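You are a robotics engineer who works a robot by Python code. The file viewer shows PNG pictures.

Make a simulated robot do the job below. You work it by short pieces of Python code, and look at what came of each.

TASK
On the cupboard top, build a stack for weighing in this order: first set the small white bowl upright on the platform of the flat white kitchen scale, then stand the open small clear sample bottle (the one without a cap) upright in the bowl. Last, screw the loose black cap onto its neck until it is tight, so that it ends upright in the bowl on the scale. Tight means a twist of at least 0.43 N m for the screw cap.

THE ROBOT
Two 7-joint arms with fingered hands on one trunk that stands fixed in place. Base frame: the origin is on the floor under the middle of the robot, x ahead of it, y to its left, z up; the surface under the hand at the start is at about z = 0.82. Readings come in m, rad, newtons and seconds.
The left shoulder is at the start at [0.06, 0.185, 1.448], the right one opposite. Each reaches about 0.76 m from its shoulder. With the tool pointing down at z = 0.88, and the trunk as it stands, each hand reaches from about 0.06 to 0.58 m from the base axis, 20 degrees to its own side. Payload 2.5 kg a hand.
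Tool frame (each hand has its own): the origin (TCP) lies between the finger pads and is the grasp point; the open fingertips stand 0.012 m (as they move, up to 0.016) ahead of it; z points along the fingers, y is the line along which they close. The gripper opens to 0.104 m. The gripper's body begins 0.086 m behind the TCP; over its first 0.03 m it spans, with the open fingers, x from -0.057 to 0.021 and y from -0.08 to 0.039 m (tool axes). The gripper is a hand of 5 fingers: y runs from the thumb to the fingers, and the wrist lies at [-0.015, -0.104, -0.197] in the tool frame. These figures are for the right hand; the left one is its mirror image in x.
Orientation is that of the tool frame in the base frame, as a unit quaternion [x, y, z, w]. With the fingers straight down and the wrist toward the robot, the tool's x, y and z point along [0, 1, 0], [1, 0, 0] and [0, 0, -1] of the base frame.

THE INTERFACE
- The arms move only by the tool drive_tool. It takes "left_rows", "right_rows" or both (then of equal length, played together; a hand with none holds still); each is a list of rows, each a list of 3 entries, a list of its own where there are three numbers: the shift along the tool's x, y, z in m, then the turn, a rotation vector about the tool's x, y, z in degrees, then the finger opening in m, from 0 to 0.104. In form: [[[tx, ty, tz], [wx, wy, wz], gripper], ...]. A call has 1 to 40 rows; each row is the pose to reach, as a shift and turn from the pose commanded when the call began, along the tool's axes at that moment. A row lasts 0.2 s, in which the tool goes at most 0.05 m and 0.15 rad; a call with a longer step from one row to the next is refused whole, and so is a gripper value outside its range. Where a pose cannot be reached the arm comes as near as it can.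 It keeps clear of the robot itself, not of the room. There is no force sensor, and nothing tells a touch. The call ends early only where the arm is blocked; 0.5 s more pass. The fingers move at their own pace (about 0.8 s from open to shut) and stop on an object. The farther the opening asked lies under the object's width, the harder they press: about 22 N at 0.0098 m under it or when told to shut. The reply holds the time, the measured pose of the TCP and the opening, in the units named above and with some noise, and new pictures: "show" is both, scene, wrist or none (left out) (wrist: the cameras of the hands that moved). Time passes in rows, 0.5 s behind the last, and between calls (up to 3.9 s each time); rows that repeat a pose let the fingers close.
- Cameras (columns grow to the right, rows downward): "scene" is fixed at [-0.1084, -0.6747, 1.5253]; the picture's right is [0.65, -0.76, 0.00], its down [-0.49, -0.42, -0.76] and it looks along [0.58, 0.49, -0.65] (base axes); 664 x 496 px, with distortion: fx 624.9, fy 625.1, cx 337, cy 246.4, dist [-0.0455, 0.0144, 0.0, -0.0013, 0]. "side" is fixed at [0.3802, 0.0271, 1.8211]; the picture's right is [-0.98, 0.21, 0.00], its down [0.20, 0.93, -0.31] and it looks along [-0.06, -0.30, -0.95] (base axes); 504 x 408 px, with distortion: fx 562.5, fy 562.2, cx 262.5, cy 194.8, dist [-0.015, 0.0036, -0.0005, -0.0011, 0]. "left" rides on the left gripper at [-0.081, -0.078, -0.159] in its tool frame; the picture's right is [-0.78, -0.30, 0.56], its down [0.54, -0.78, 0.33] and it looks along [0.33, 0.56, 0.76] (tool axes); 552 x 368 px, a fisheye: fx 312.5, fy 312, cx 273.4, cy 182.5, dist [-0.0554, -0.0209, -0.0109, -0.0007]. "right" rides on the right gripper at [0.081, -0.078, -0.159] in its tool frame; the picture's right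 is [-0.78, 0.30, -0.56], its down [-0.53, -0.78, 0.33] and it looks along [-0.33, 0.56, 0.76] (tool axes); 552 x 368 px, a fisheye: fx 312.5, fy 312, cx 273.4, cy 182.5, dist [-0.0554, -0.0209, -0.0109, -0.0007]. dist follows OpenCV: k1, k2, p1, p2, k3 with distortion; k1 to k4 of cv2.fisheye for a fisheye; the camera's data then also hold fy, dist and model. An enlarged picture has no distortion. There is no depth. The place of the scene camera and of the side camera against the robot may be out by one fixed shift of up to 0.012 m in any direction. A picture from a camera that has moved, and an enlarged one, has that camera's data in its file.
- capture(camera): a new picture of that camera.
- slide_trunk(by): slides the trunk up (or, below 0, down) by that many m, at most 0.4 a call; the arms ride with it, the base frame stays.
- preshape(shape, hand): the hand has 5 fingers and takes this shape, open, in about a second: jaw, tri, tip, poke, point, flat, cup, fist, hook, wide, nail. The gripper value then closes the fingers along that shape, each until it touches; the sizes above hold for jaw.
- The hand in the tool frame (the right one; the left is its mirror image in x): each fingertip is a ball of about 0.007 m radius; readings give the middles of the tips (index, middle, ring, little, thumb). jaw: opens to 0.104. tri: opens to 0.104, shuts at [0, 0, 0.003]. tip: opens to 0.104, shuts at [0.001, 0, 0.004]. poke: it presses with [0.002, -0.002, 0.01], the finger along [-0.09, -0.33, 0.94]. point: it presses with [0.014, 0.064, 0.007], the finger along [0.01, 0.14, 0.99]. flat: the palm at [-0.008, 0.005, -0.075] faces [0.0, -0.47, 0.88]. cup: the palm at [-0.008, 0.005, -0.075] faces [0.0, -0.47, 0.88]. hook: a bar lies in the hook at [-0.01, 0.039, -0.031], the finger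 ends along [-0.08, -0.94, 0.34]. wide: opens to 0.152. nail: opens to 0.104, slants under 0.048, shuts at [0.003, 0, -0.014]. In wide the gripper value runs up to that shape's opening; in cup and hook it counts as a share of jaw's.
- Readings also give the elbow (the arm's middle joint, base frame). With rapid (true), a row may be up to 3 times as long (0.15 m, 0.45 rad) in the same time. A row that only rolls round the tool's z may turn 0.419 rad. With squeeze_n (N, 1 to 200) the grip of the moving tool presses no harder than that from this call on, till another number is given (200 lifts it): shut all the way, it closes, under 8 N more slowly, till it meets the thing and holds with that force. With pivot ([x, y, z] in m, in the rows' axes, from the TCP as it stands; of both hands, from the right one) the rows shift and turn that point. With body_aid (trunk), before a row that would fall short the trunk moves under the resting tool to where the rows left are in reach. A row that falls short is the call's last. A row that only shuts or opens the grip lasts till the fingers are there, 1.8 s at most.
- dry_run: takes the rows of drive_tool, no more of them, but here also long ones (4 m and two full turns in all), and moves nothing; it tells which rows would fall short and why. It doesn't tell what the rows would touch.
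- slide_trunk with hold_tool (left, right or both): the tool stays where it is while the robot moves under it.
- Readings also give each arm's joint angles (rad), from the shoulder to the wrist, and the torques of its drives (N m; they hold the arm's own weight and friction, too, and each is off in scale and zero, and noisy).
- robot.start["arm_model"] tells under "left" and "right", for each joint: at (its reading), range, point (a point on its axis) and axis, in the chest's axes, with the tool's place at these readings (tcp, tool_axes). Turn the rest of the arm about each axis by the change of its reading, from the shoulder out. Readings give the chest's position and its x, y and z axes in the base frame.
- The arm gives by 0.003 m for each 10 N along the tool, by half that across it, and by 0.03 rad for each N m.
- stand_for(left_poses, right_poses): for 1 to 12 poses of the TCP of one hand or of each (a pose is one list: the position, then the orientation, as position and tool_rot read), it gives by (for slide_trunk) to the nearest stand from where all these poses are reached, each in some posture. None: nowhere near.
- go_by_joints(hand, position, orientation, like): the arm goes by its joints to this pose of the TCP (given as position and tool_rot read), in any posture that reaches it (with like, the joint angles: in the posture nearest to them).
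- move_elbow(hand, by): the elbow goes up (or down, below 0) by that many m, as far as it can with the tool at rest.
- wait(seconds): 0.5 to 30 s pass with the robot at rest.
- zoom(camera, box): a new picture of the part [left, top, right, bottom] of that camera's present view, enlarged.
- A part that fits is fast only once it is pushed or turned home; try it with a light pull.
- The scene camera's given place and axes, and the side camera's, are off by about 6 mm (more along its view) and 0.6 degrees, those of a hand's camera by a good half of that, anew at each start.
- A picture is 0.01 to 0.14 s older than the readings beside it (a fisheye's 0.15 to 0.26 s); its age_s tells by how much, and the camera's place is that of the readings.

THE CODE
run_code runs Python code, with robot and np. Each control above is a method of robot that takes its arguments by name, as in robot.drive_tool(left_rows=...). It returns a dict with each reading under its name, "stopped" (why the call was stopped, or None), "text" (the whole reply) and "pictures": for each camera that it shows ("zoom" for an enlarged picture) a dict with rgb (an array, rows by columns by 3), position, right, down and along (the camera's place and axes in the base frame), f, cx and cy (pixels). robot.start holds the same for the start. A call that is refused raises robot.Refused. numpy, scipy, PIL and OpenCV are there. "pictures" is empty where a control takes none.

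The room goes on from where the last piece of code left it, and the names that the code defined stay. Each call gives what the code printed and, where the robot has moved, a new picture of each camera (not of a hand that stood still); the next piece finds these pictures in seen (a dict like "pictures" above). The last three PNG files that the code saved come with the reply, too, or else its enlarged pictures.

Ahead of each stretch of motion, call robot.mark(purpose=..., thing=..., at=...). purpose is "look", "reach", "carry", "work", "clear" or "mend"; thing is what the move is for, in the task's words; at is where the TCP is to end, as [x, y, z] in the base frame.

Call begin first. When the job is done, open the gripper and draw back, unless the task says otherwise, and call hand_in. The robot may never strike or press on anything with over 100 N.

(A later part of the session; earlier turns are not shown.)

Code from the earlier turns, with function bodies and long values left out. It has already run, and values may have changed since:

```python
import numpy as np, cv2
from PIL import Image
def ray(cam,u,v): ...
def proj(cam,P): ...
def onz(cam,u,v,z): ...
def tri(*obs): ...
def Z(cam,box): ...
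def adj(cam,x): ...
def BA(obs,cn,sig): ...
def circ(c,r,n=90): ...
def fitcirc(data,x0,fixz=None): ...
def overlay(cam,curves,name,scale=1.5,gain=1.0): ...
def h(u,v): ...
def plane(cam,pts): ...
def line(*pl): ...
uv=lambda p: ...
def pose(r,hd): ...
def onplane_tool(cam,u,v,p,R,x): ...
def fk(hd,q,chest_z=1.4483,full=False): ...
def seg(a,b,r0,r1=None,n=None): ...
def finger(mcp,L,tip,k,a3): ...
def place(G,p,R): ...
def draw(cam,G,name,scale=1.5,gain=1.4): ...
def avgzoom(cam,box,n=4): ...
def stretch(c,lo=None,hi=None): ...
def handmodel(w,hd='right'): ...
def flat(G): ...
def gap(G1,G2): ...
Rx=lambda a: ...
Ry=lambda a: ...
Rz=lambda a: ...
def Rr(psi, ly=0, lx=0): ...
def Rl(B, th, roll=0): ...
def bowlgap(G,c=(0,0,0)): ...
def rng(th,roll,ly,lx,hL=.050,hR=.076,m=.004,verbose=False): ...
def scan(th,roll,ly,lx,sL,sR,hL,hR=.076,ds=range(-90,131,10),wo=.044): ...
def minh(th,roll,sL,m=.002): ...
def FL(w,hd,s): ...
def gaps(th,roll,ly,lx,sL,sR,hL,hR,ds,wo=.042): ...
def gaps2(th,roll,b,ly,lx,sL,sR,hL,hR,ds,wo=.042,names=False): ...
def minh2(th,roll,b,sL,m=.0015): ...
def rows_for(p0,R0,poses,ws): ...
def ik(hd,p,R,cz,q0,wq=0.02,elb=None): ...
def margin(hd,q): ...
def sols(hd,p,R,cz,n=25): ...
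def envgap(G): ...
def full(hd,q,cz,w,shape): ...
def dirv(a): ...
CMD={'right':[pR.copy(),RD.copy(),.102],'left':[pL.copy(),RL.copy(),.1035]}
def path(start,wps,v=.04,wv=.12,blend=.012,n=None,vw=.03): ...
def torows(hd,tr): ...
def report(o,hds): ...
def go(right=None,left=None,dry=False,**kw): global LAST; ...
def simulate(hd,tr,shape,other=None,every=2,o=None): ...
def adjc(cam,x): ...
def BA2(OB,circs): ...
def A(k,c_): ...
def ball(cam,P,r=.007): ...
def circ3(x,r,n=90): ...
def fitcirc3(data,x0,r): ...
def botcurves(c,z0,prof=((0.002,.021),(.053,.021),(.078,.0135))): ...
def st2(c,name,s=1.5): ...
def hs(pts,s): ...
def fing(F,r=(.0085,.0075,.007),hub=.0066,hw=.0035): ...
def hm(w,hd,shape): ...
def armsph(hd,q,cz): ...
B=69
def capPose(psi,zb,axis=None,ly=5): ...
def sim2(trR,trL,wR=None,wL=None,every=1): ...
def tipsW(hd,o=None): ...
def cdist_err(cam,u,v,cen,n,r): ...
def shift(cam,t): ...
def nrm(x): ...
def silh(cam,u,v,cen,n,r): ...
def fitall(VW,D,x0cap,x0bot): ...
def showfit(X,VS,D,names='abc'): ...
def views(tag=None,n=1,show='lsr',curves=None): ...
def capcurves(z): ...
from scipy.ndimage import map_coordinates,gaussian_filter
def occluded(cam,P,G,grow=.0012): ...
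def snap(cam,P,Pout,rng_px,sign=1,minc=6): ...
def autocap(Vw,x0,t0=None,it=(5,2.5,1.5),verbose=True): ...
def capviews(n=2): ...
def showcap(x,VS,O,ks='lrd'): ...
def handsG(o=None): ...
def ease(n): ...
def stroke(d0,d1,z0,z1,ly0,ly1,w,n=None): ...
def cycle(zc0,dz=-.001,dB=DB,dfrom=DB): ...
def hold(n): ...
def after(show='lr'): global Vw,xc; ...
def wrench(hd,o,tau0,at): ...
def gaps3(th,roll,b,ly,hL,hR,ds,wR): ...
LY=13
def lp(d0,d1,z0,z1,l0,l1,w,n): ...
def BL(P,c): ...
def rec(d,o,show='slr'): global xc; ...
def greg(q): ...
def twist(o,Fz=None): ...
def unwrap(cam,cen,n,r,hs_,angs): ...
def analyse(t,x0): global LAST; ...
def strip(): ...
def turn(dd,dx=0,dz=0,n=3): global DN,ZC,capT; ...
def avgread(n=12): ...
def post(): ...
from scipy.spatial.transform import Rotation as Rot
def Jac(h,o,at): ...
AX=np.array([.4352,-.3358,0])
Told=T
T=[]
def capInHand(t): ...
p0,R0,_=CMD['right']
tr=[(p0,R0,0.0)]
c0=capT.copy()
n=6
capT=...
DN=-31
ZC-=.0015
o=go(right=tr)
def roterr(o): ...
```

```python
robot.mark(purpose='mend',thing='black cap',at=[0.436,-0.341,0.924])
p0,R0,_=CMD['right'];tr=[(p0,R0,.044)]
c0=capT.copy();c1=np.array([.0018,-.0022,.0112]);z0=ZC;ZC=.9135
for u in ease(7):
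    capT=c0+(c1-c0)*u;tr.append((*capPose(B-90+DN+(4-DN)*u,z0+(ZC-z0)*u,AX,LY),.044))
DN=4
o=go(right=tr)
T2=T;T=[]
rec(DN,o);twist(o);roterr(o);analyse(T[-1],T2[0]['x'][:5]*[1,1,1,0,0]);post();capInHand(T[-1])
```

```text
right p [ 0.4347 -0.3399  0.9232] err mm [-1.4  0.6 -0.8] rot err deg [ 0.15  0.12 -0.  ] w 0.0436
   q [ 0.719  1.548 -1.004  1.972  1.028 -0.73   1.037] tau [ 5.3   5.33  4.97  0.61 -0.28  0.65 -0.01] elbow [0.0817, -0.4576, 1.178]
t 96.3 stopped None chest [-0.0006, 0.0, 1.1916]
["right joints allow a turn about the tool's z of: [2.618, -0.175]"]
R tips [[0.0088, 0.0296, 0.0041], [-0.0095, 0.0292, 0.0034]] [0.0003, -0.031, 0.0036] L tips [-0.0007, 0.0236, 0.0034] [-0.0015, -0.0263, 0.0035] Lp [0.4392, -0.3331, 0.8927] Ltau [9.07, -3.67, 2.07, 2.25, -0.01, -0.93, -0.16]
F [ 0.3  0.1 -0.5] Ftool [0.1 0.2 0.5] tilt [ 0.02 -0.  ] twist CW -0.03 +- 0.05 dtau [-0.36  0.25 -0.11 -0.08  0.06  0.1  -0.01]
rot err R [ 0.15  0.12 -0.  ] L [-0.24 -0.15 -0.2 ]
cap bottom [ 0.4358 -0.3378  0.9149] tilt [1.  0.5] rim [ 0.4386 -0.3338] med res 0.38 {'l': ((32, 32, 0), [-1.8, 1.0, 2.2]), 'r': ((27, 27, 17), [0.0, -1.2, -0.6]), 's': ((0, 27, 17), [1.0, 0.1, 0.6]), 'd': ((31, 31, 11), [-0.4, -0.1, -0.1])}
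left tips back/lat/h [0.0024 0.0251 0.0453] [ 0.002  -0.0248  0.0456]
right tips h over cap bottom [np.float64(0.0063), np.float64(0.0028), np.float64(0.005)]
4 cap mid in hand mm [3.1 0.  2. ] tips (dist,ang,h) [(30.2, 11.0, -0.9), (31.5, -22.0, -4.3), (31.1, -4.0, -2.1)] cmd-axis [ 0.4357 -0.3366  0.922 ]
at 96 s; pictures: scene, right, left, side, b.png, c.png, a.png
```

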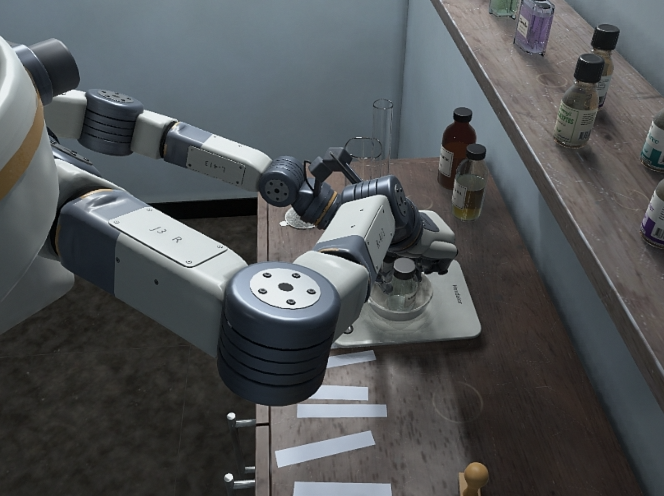

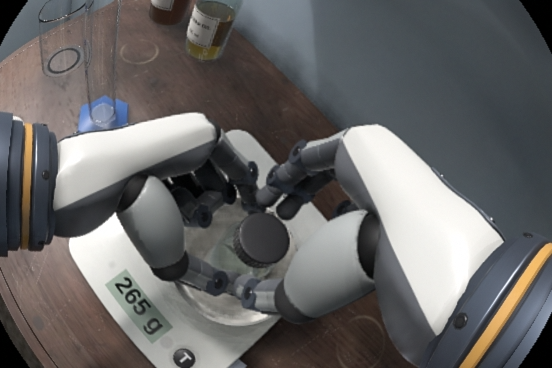

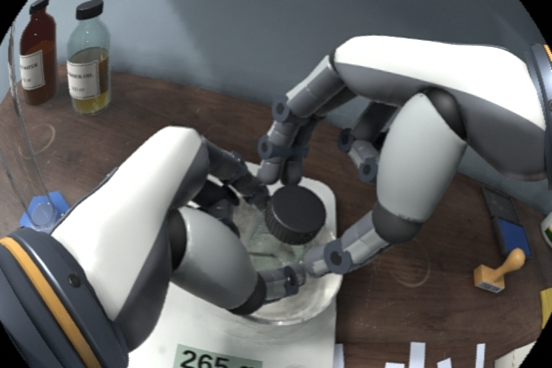

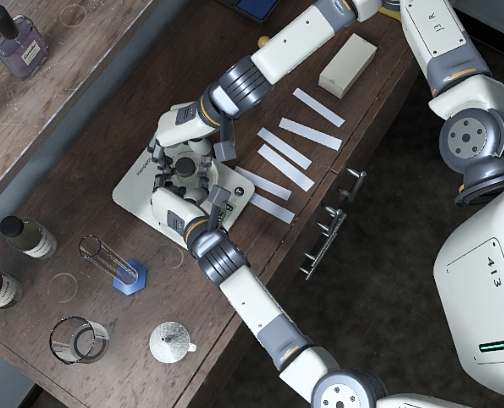

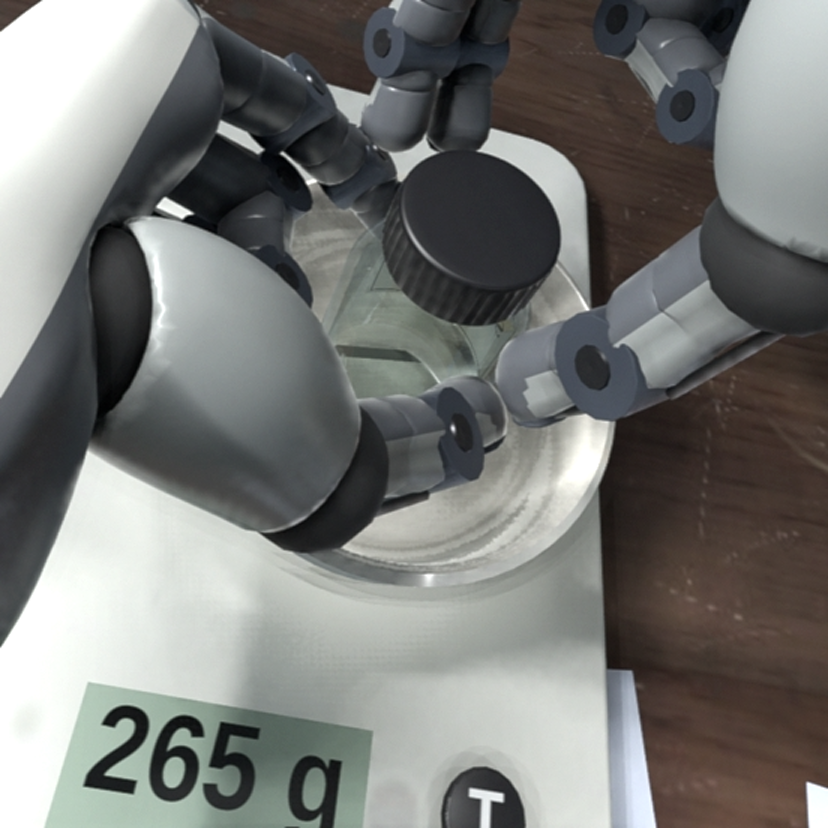

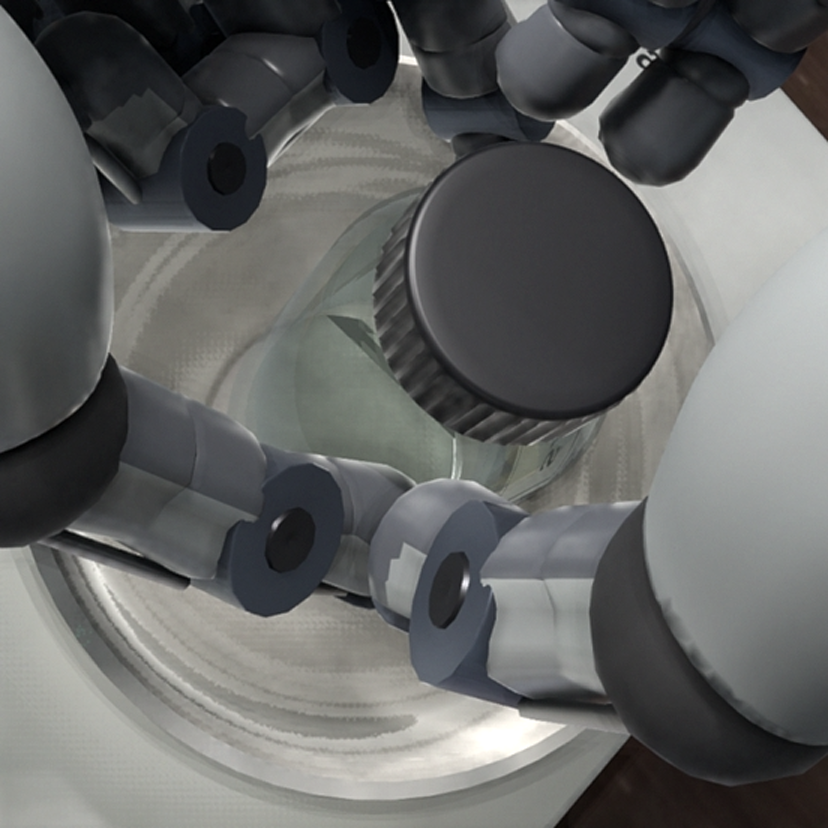

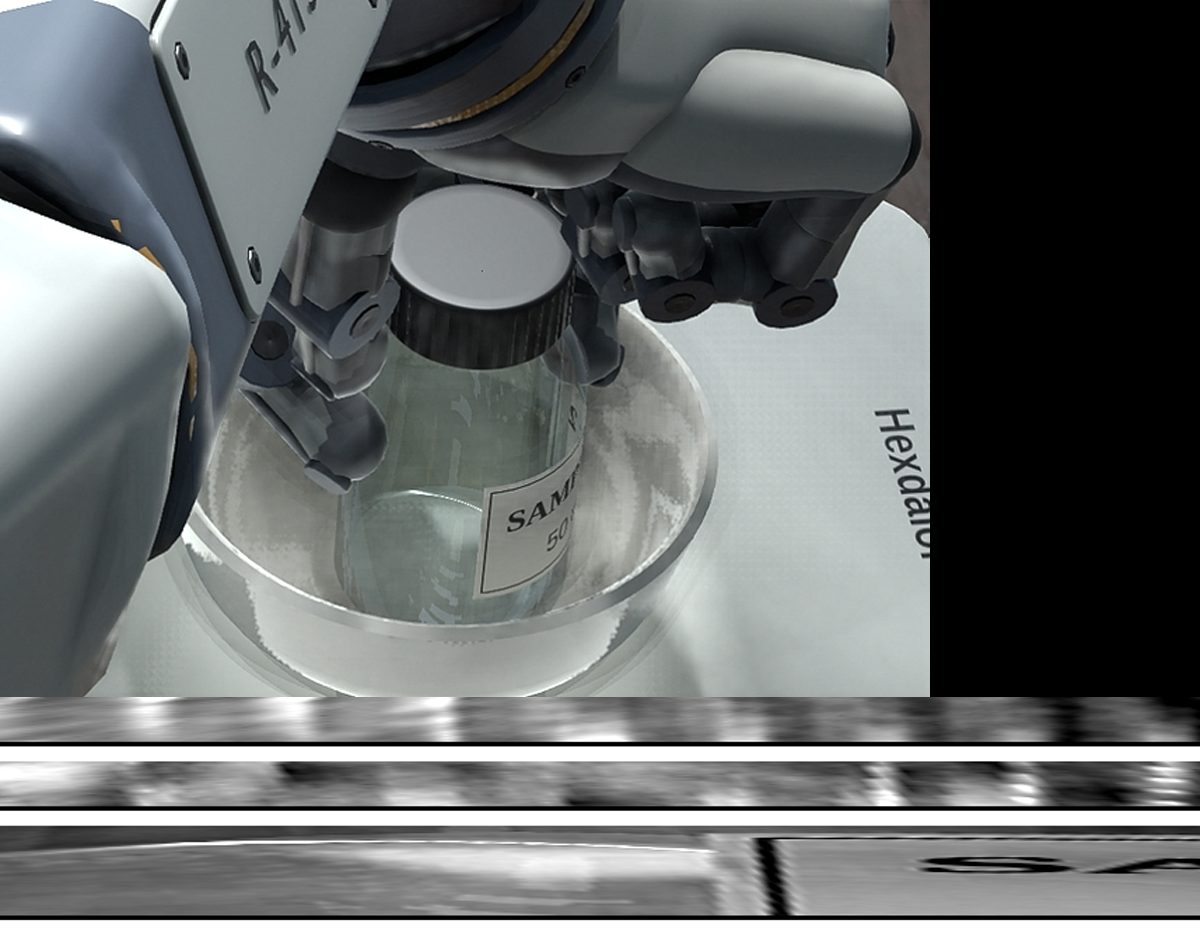

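```python
robot.mark(purpose='work',thing='black cap',at=[0.437,-0.338,0.921])
capT=np.array([.0018,-.0034,.0112])
pc_,Rc_=capPose(B-90+4,ZC,AX,LY)
tr=[(pc_,Rc_,.036),(pc_,Rc_,0.0)]
c0=capT.copy();z0=ZC
for d,dx,dz in [(2,-.0003,-.0015),(-4,-.0013,-.0025),(-10,-.0023,-.003),(-16,-.0026,-.003),(-22,-.0027,-.003)]:
    capT=c0+[dx,0,0];tr.append((*capPose(B-90+d,z0+dz,AX,LY),0.0))
DN=-22;ZC=z0-.003
o=go(right=tr)
rec(DN,o);twist(o);roterr(o);analyse(T[-1],T[-2]['x'][:5]);post();capInHand(T[-1])
```

```text
right p [ 0.4361 -0.3384  0.9231] err mm [-0.5  0.9  1.5] rot err deg [ 0.05 -0.03  0.61] w 0.0214
   q [ 0.719  1.433 -0.974  2.093  0.696 -1.148  1.662] tau [ 4.68  4.5   4.05  0.55 -0.58 -0.03  0.22] elbow [0.1069, -0.4513, 1.1576]
t 99.3 stopped None chest [-0.0009, 0.0, 1.1916]
["right joints allow a turn about the tool's z of: [1.92, -0.698]"]
R tips [[0.0085, 0.015, 0.0026], [-0.0087, 0.0175, 0.0039]] [-0.0076, -0.0223, 0.0031] L tips [-0.0009, 0.0244, 0.0036] [0.0007, -0.0252, 0.0029] Lp [0.4368, -0.3347, 0.8928] Ltau [8.69, -2.56, 1.94, 1.9, 0.03, -0.77, -0.21]
F [ 1.1 -0.1 -3.2] Ftool [-0.1  0.9  3.3] tilt [-0.01 -0.01] twist CW 0.30 +- 0.05 dtau [-1.29 -0.14 -0.8  -0.47  0.1  -0.23  0.22]
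rot err R [ 0.05 -0.03  0.61] L [-0.05  0.04 -0.5 ]
cap bottom [ 0.4354 -0.338   0.9124] tilt [-1.  -1.5] rim [ 0.4365 -0.3347] med res 0.37 {'l': ((28, 15, 10), [-1.2, 1.2, 0.2]), 'r': ((12, 7, 5), [-1.1, 3.9, 7.8]), 's': ((0, 14, 27), [0.1, -1.3, -0.1]), 'd': ((28, 16, 9), [0.1, 0.3, -0.1])}
left tips back/lat/h [-0.      0.0245  0.0453] [ 0.0019 -0.0251  0.0445]
right tips h over cap bottom [np.float64(0.0101), np.float64(0.0049), np.float64(0.006)]
-22 cap mid in hand mm [-5.   2.7 11.1] tips (dist,ang,h) [(16.7, 42.0, 11.4), (15.7, -19.0, 6.2), (25.4, -10.0, 7.2)] cmd-axis [ 0.4365 -0.3419  0.9111]
at 99 s; pictures: scene, right, side, b.png, c.png, a.png
```

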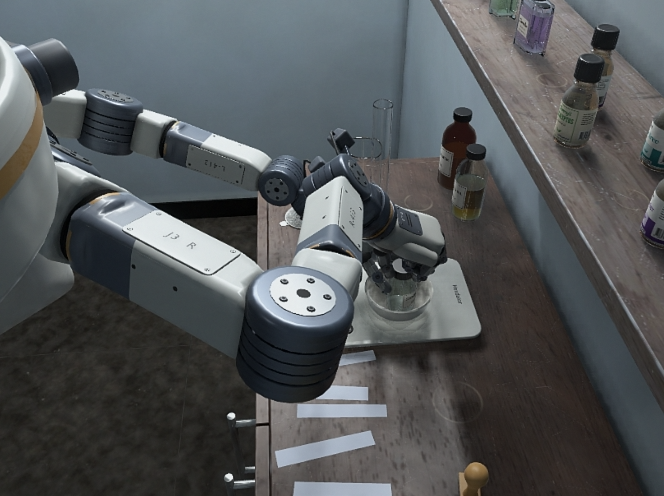

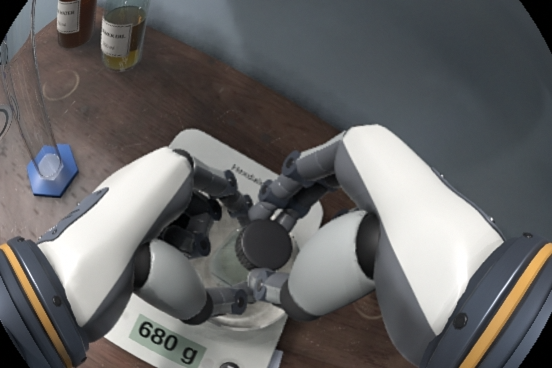

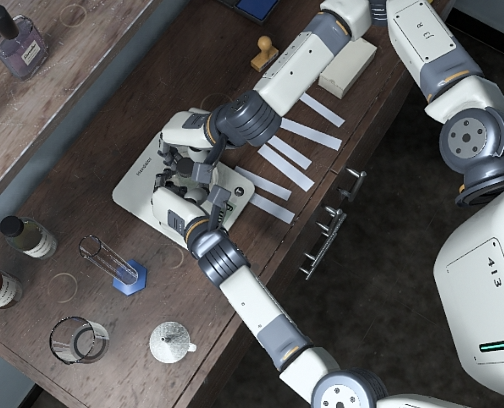

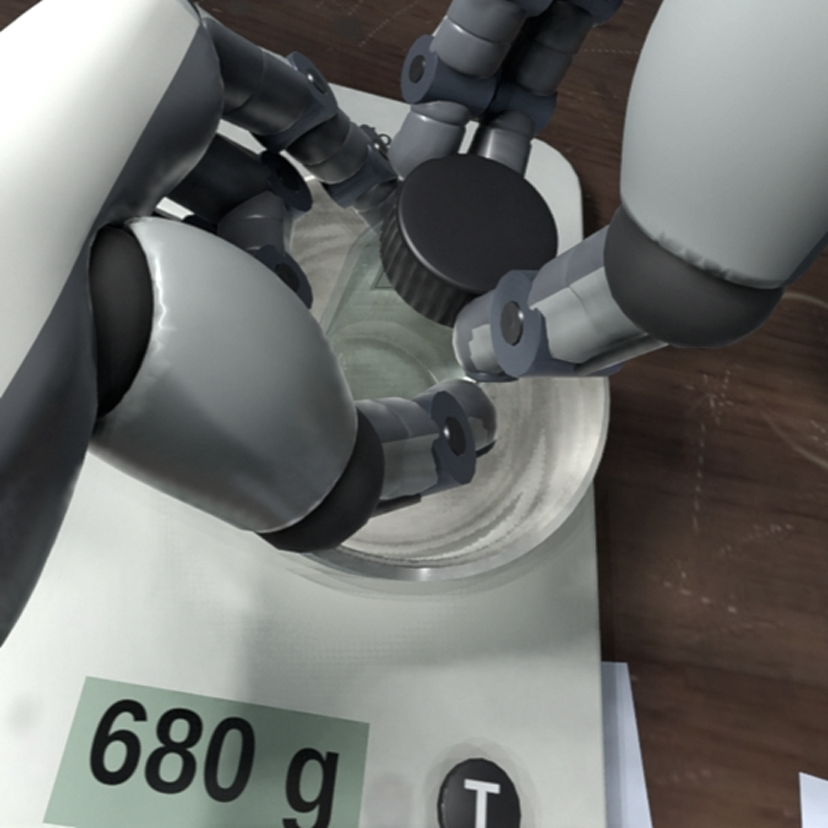

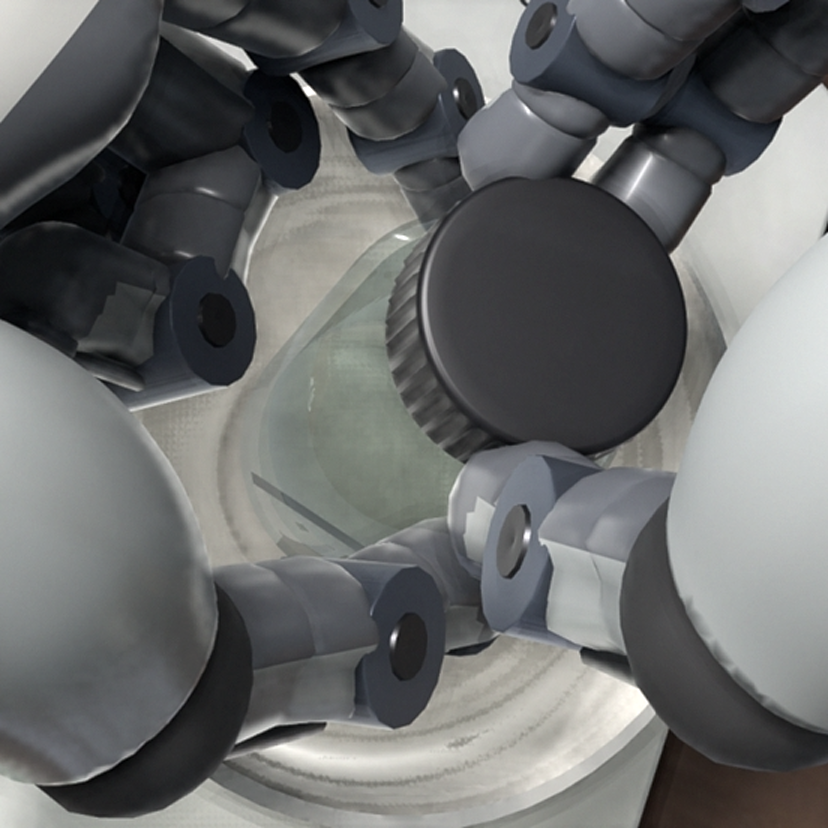

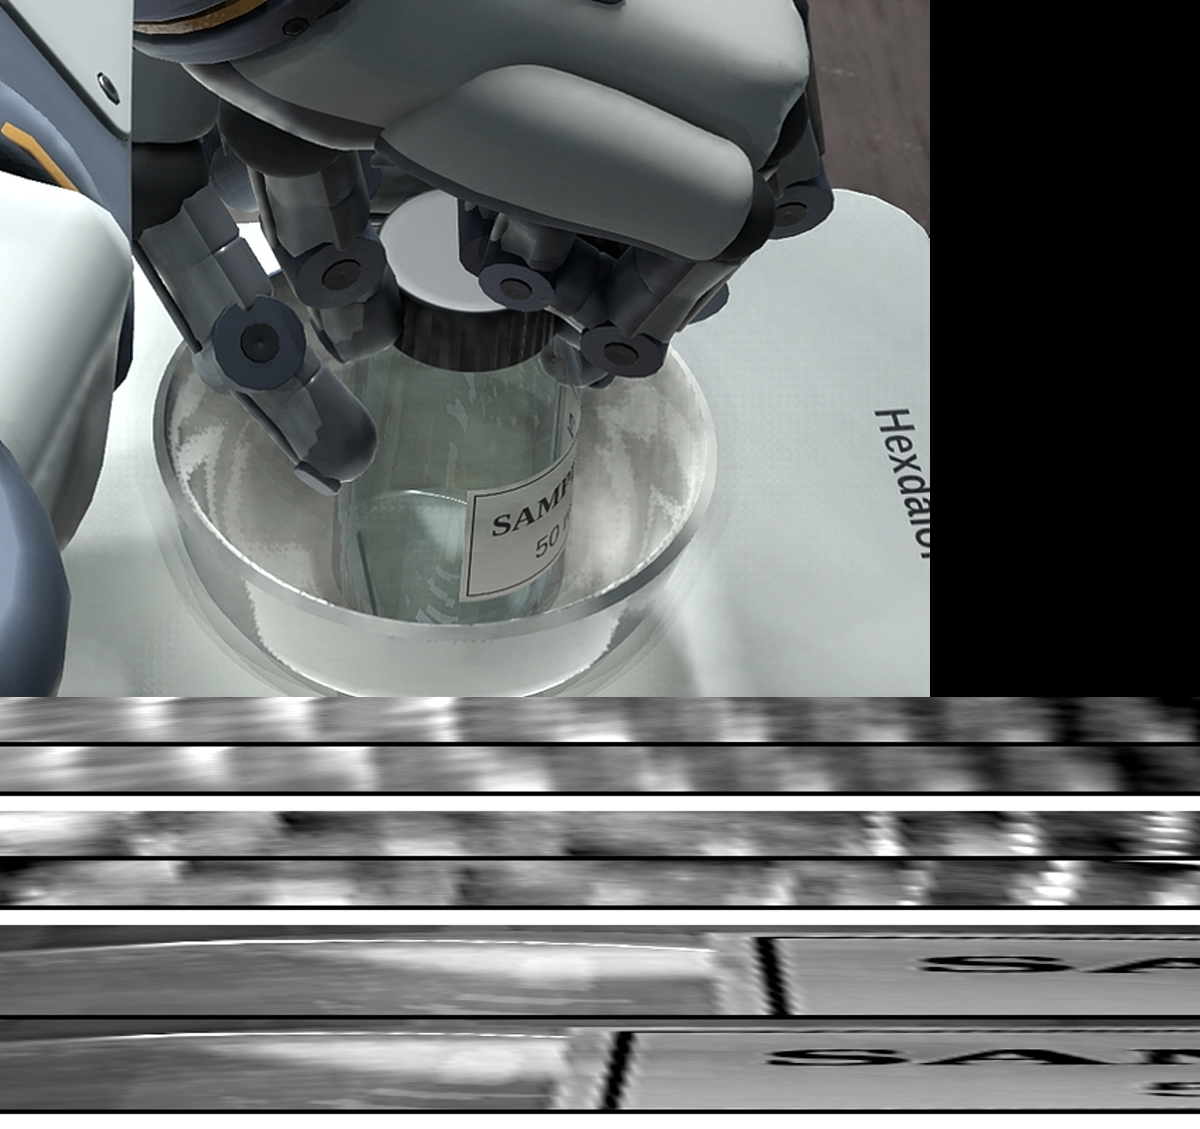

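```python
def inhand(t,uv):
    cam=t['V']['r'];p,R=pose(t['o'],'right');s=cam['rgb'].shape[0]/828;u,v=uv[0]*s,uv[1]*s
    g=gaussian_filter(cam['rgb'].astype(float).mean(2),1.0)
    d=cam['along']+cam['right']*(u-cam['cx'])/cam['f']+cam['down']*(v-cam['cy'])/cam['f']
    zt=.9275;c=cam['position']+d*(zt-cam['position'][2])/d[2];vd=d*[1,1,0];vd/=np.linalg.norm(vd)
    def score(x):
        a=np.linspace(0,2*np.pi,120,endpoint=False);e=np.c_[np.cos(a),np.sin(a),0*a];e=e[e@vd>-.25]
        f=lambda r:map_coordinates(g,proj(cam,x+e*r)[:,::-1].T,order=1,mode='nearest')
        return -np.mean(np.tanh((f(.0162)-f(.0156))/12))
    best=None;dn=d/np.linalg.norm(d);e1=cam['right'];e2=cam['down']
    from scipy.optimize import minimize
    for k in(-.003,0,.003):
        for i in(-.0006,.0006):
            for j in(-.0006,.0006):
                r=minimize(lambda y:score(c+(y[0]*e1+y[1]*e2+3*y[2]*dn)*.001),[i*1e3,j*1e3,k*333],method='Nelder-Mead',options=dict(initial_simplex=np.array([i*1e3,j*1e3,k*333])+np.r_[np.zeros((1,3)),np.eye(3)*.4]))
                if best is None or r.fun<best.fun:best=r
    y=best.x;top=c+(y[0]*e1+y[1]*e2+3*y[2]*dn)*.001
    print(t['d'],'cap mid in hand',(R.T@(top-[0,0,.0066]-p)*1000).round(1),'score %.2f'%best.fun)
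    return top
ims=[]
for t,uv in zip(Told[:4]+T2+T,[(548,295),(563,294),(563,298),(565,310),(548,305),(590,315),(540,281),(553,315)]):
    top=inhand(t,uv);cam=t['V']['r'];im=overlay(stretch(cam,0,200),[circ(top,.0159,40)],None,828/cam['rgb'].shape[0]);ims.append(im[0:700,370:790])
Image.fromarray(np.vstack([np.hstack(ims[:4]),np.hstack(ims[4:])])).save('a.png')
```

```text
4 cap mid in hand [ 3.6 -3.3 -1.8] score -0.79
-10 cap mid in hand [-0.2 -3.1 -1.2] score -0.85
-22 cap mid in hand [-0.2 -3.3 -0.2] score -0.89
-33 cap mid in hand [-0.5 -6.1 -1. ] score -0.93
4 cap mid in hand [ 3.2 -4.8 -1.6] score -0.81
-31 cap mid in hand [-4.1 -3.7  0.4] score -0.86
4 cap mid in hand [ 5.4 -2.  -2.1] score -0.78
-22 cap mid in hand [ 1.8 -4.   0.5] score -0.89
at 99 s; pictures: a.png
```

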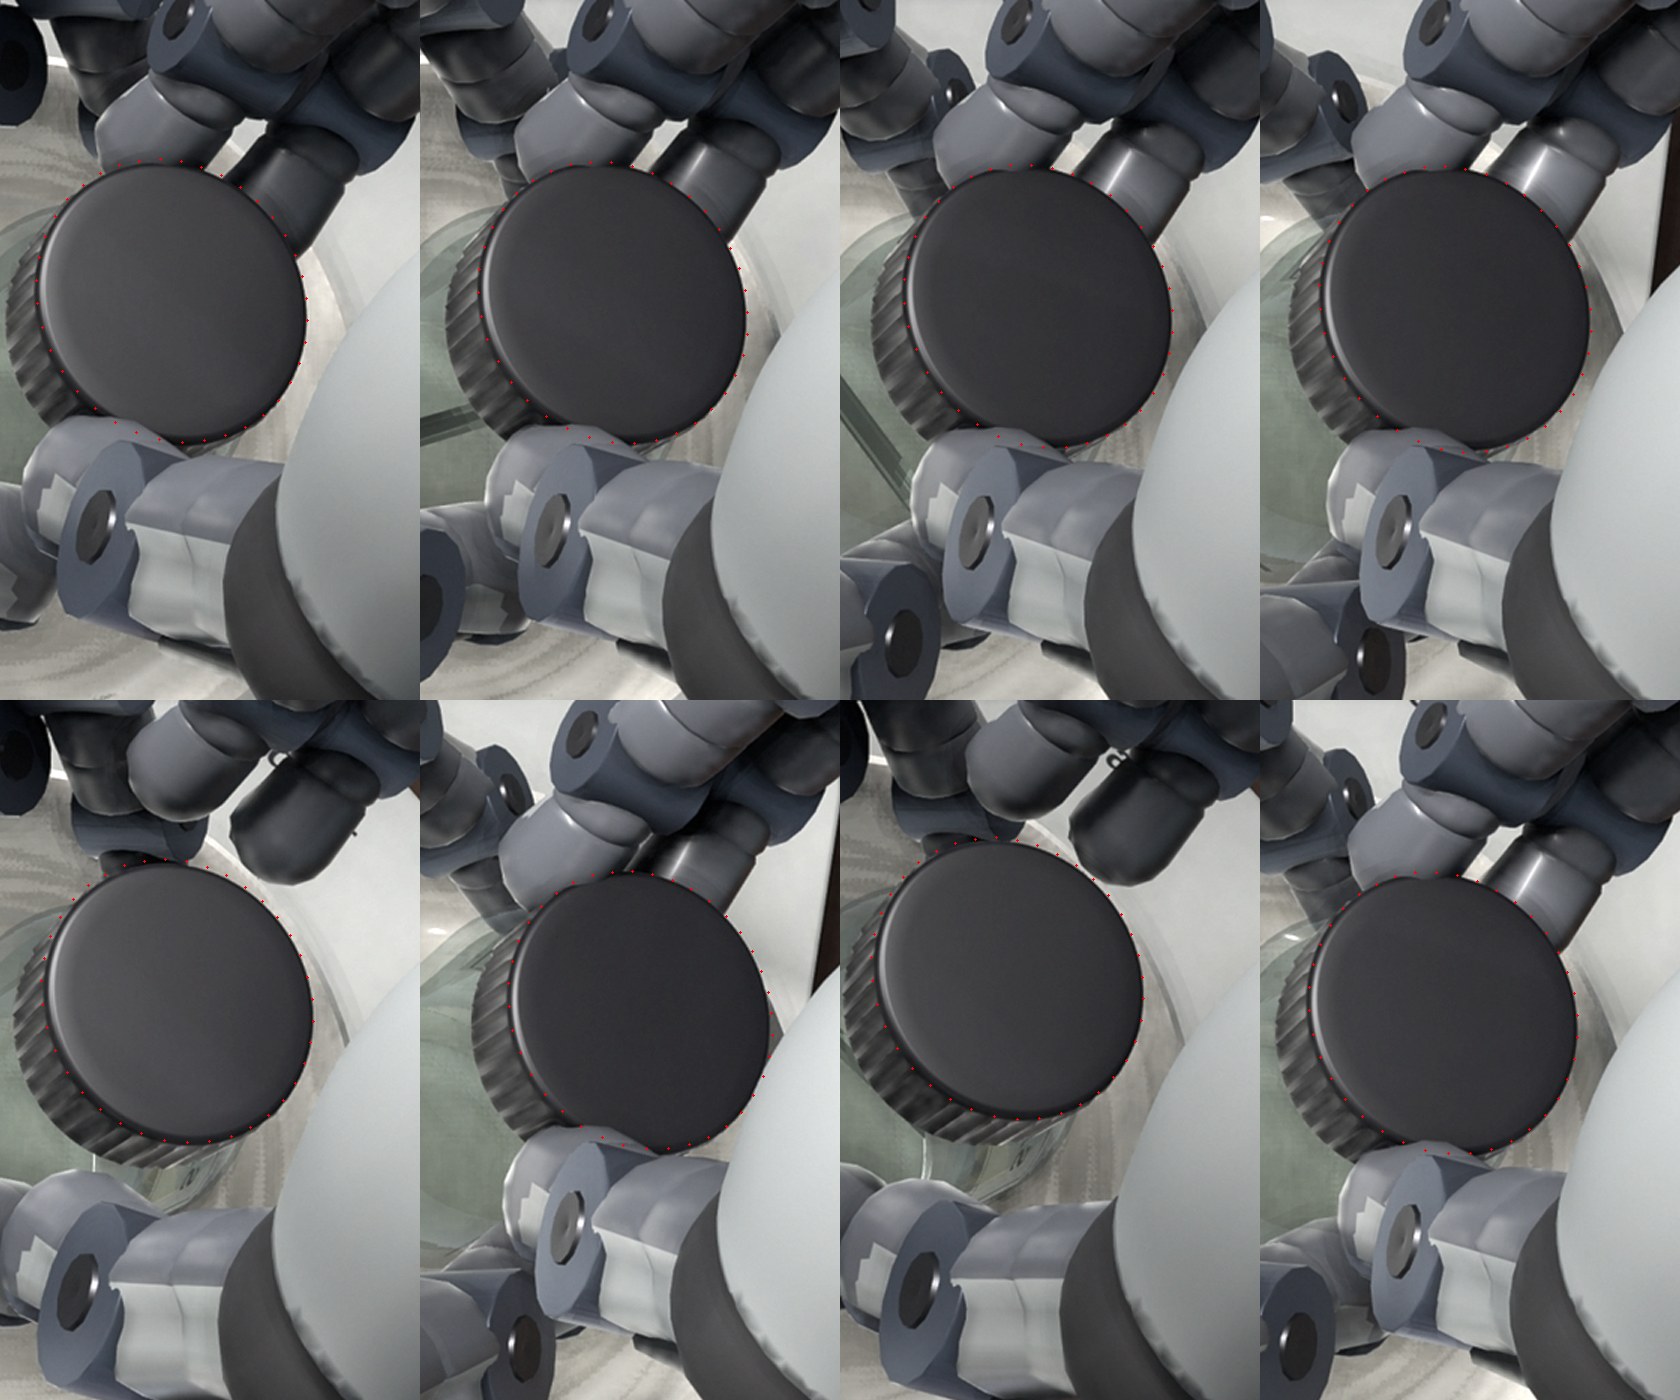

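```python
def turn2(dd,dx=0,dz=0,n=3,uv=(555,315)):
    global capT,DN,ZC
    c0=capT.copy();tr=[]
    for u in np.arange(1,n+1)/n:
        capT=c0+[dx*u,0,0];tr.append((*capPose(B-90+DN-dd*u,ZC+dz*u,AX,LY),0.0))
    DN-=dd;ZC+=dz
    o=go(right=tr);rec(DN,o);twist(o);roterr(o);analyse(T[-1],np.r_[T[-2]['x'][:2],.9138,0,0]);post();inhand(T[-1],uv)
    return o
o=turn2(12)
```

```text
right p [ 0.4356 -0.3386  0.9227] err mm [-0.2  0.9  1.1] rot err deg [-0.23 -0.35  0.84] w 0.0208
   q [ 0.836  1.36  -1.072  2.112  0.644 -1.361  1.866] tau [ 5.1   3.66  3.81  0.33 -0.7  -0.34  0.35] elbow [0.1239, -0.4466, 1.1446]
t 100.4 stopped None chest [0.0003, -0.0002, 1.1866]
["right joints allow a turn about the tool's z of: [1.571, -0.873]"]
R tips [[0.0085, 0.015, 0.0026], [-0.0087, 0.0175, 0.0039]] [-0.0034, -0.0227, 0.0021] L tips [-0.0035, 0.0246, 0.0041] [0.0019, -0.0254, 0.0017] Lp [0.4366, -0.334, 0.8924] Ltau [8.75, -3.22, 2.11, 1.49, -0.12, -0.94, -0.05]
F [ 1.2 -0.6 -3.4] Ftool [-0.1  1.2  3.4] tilt [-0.02 -0.01] twist CW 0.47 +- 0.05 dtau [-1.19 -0.23 -0.9  -0.77  0.07 -0.4   0.34]
rot err R [-0.23 -0.35  0.84] L [ 0.18  0.08 -0.91]
cap bottom [ 0.4342 -0.3371  0.9144] tilt [ 0.5 -0.7] rim [ 0.4377 -0.3335] med res 0.37 {'l': ((24, 11, 0), [-0.5, 0.2, 0.9]), 'r': ((29, 14, 10), [-0.3, -1.0, 0.2]), 's': ((0, 8, 24), [0.7, -0.2, 0.3]), 'd': ((18, 5, 3), [-0.4, 0.3, -0.2])}
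left tips back/lat/h [-0.0021  0.0257  0.0466] [ 0.004  -0.0243  0.0439]
right tips h over cap bottom [np.float64(0.0078), np.float64(0.0026), np.float64(0.0053)]
-34 cap mid in hand [ 1.9 -4.7 -1.5] score -0.94
at 100 s; pictures: scene, right, side, b.png, c.png, a.png
```

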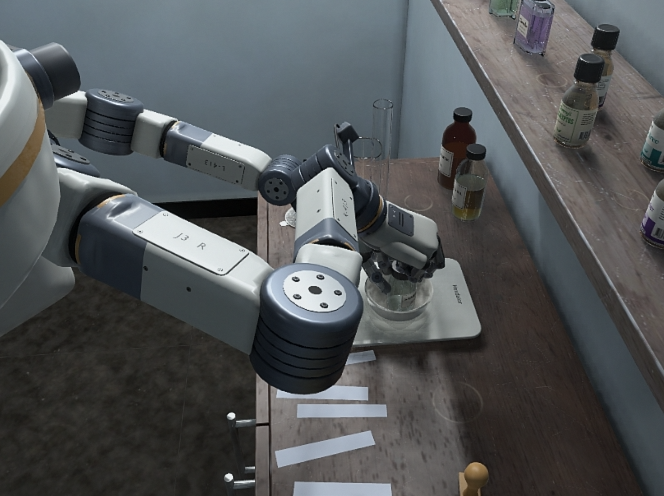

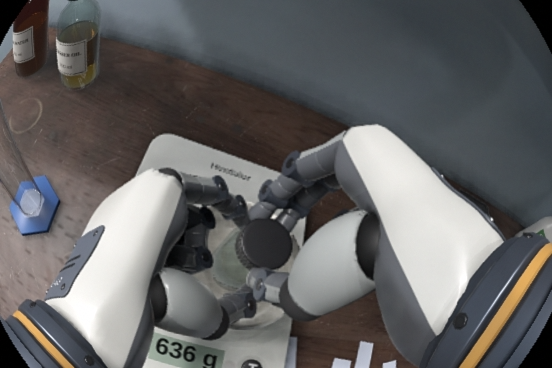

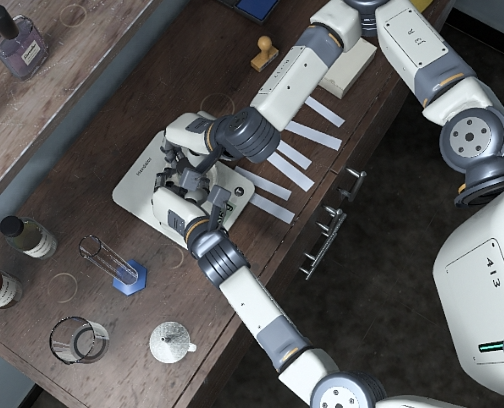

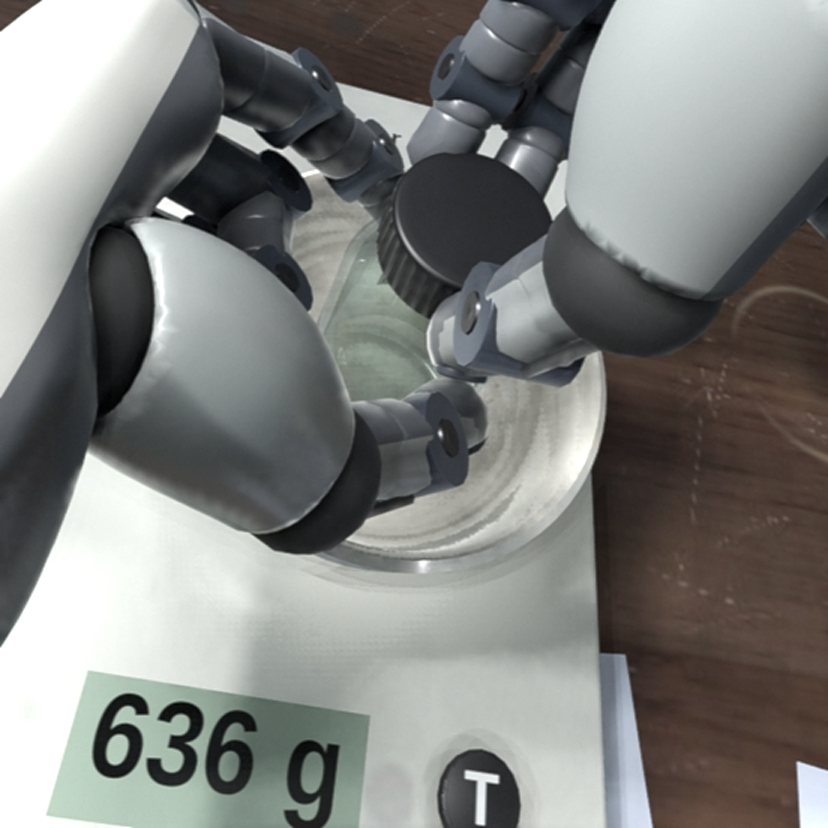

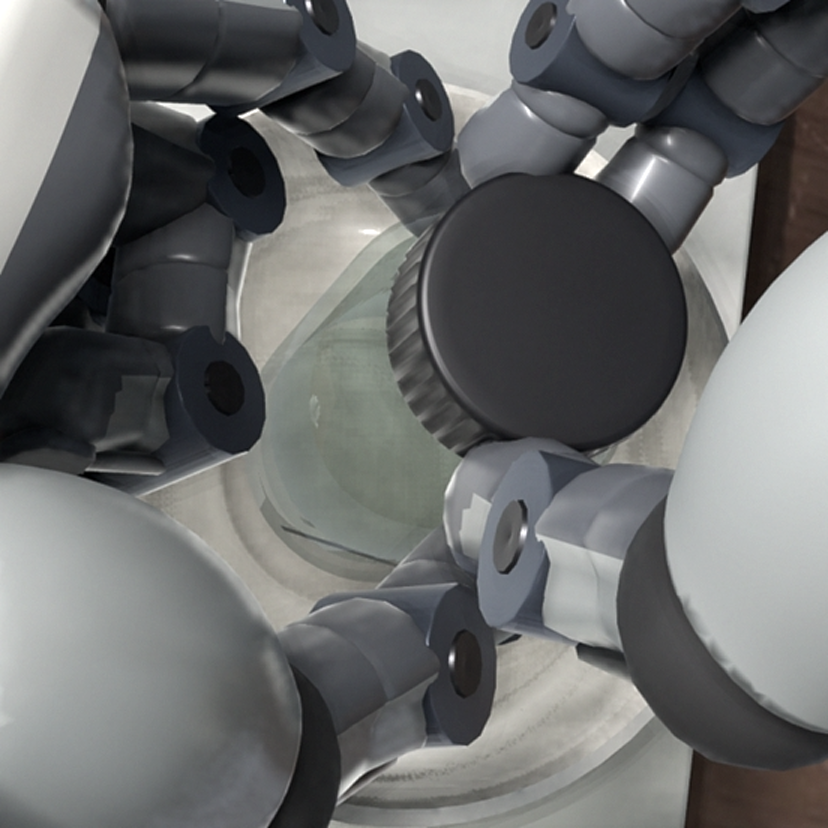

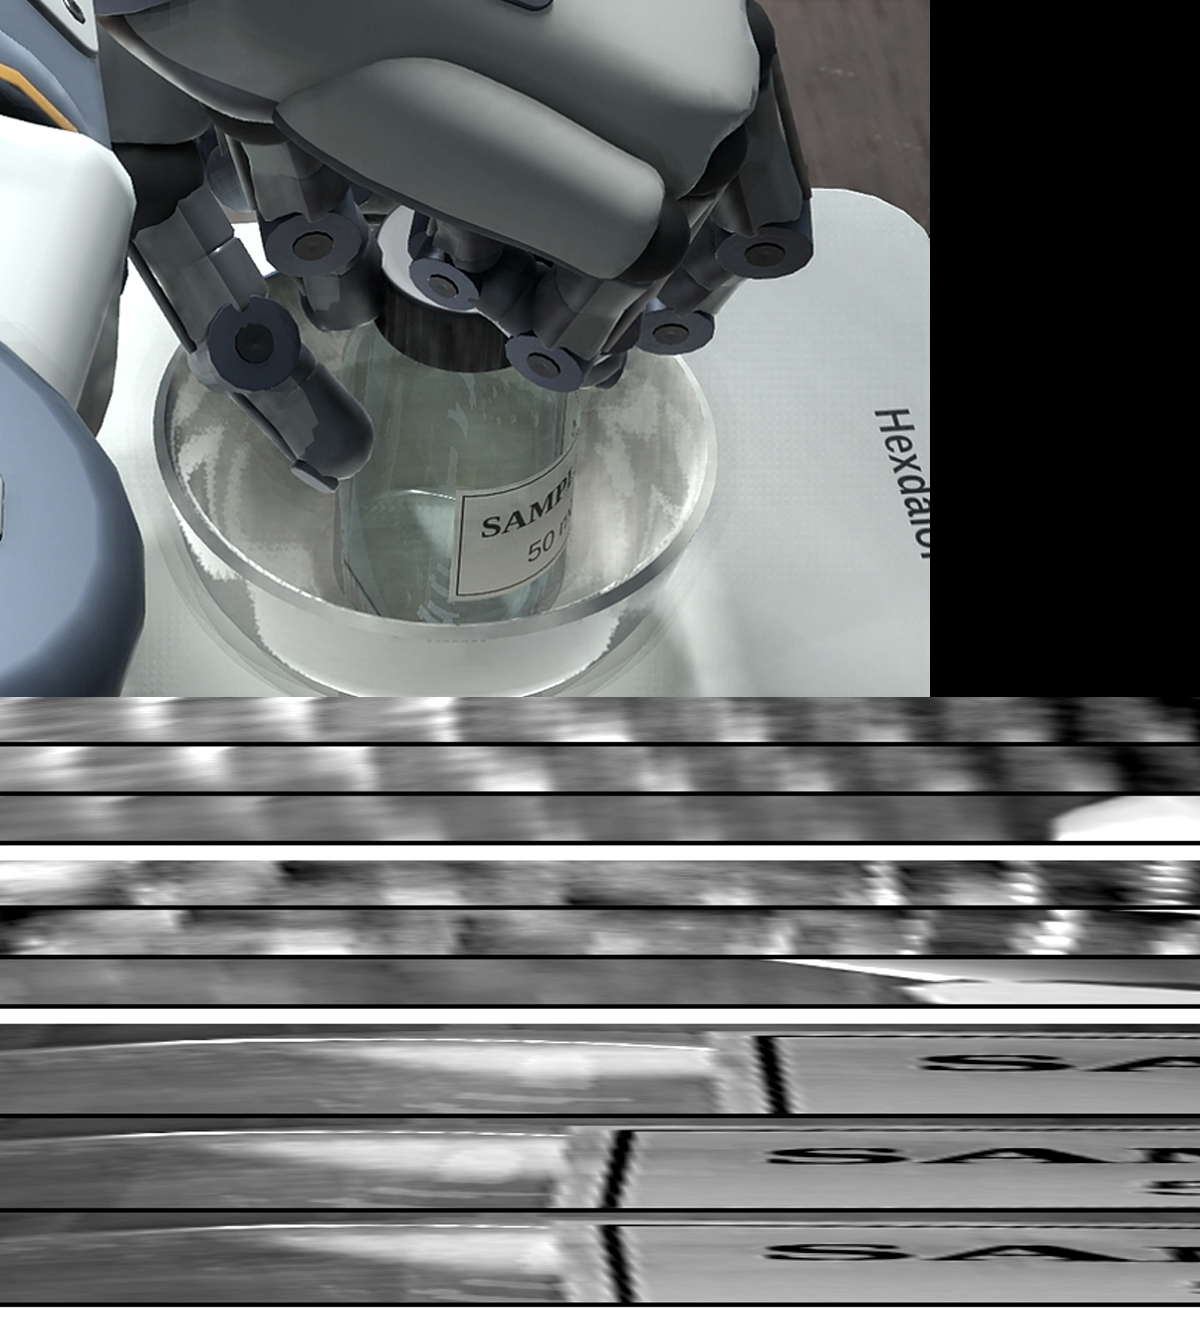

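```python
o=turn2(8,n=2)
```

```text
right p [ 0.4387 -0.3408  0.9219] err mm [ 3.4 -1.2  0.3] rot err deg [-0.39 -0.55 -0.06] w 0.0153
   q [ 0.85   1.286 -1.061  2.087  0.623 -1.515  1.983] tau [ 4.41  2.43  2.56  2.72  1.05 -0.6  -0.29] elbow [0.1371, -0.4402, 1.1339]
t 101.5 stopped None chest [0.0003, -0.0, 1.1866]
["right joints allow a turn about the tool's z of: [1.396, -1.047]"]
R tips [[0.007, 0.0068, 0.0013], [-0.0104, 0.0102, 0.0027]] [0.0132, 0.0021, -0.0045] L tips [-0.0031, 0.0196, 0.003] [-0.0015, -0.0311, 0.0025] Lp [0.4365, -0.3344, 0.8922] Ltau [9.86, -1.98, 2.71, -0.02, -0.25, -1.48, 0.24]
F [-8.4  3.9 -0.9] Ftool [-5.7 -7.2 -0.5] tilt [0.01 0.02] twist CW 0.04 +- 0.05 dtau [-2.23 -1.25 -2.08  1.54  1.84 -0.58 -0.3 ]
rot err R [-0.39 -0.55 -0.06] L [-0.09  0.01 -0.58]
cap bottom [ 0.4347 -0.3402  0.9103] tilt [-36.4   0. ] rim [ 0.4362 -0.3339] med res 0.6 {'l': ((7, 2, 11), [-2.1, -0.7, -4.0]), 'r': ((4, 6, 5), [-1.9, 0.6, -6.7]), 's': ((0, 0, 32), [0.1, -1.8, -0.1]), 'd': ((2, 1, 11), [0.1, 3.2, -0.1])}
left tips back/lat/h [0.0016 0.0192 0.0468] [ 0.0035 -0.0315  0.0458]
right tips h over cap bottom [np.float64(0.012), np.float64(0.0067), np.float64(0.019)]
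-42 cap mid in hand [-3.2 -5.7  5.4] score -0.32
at 101 s; pictures: scene, right, side, b.png, c.png, a.png
```

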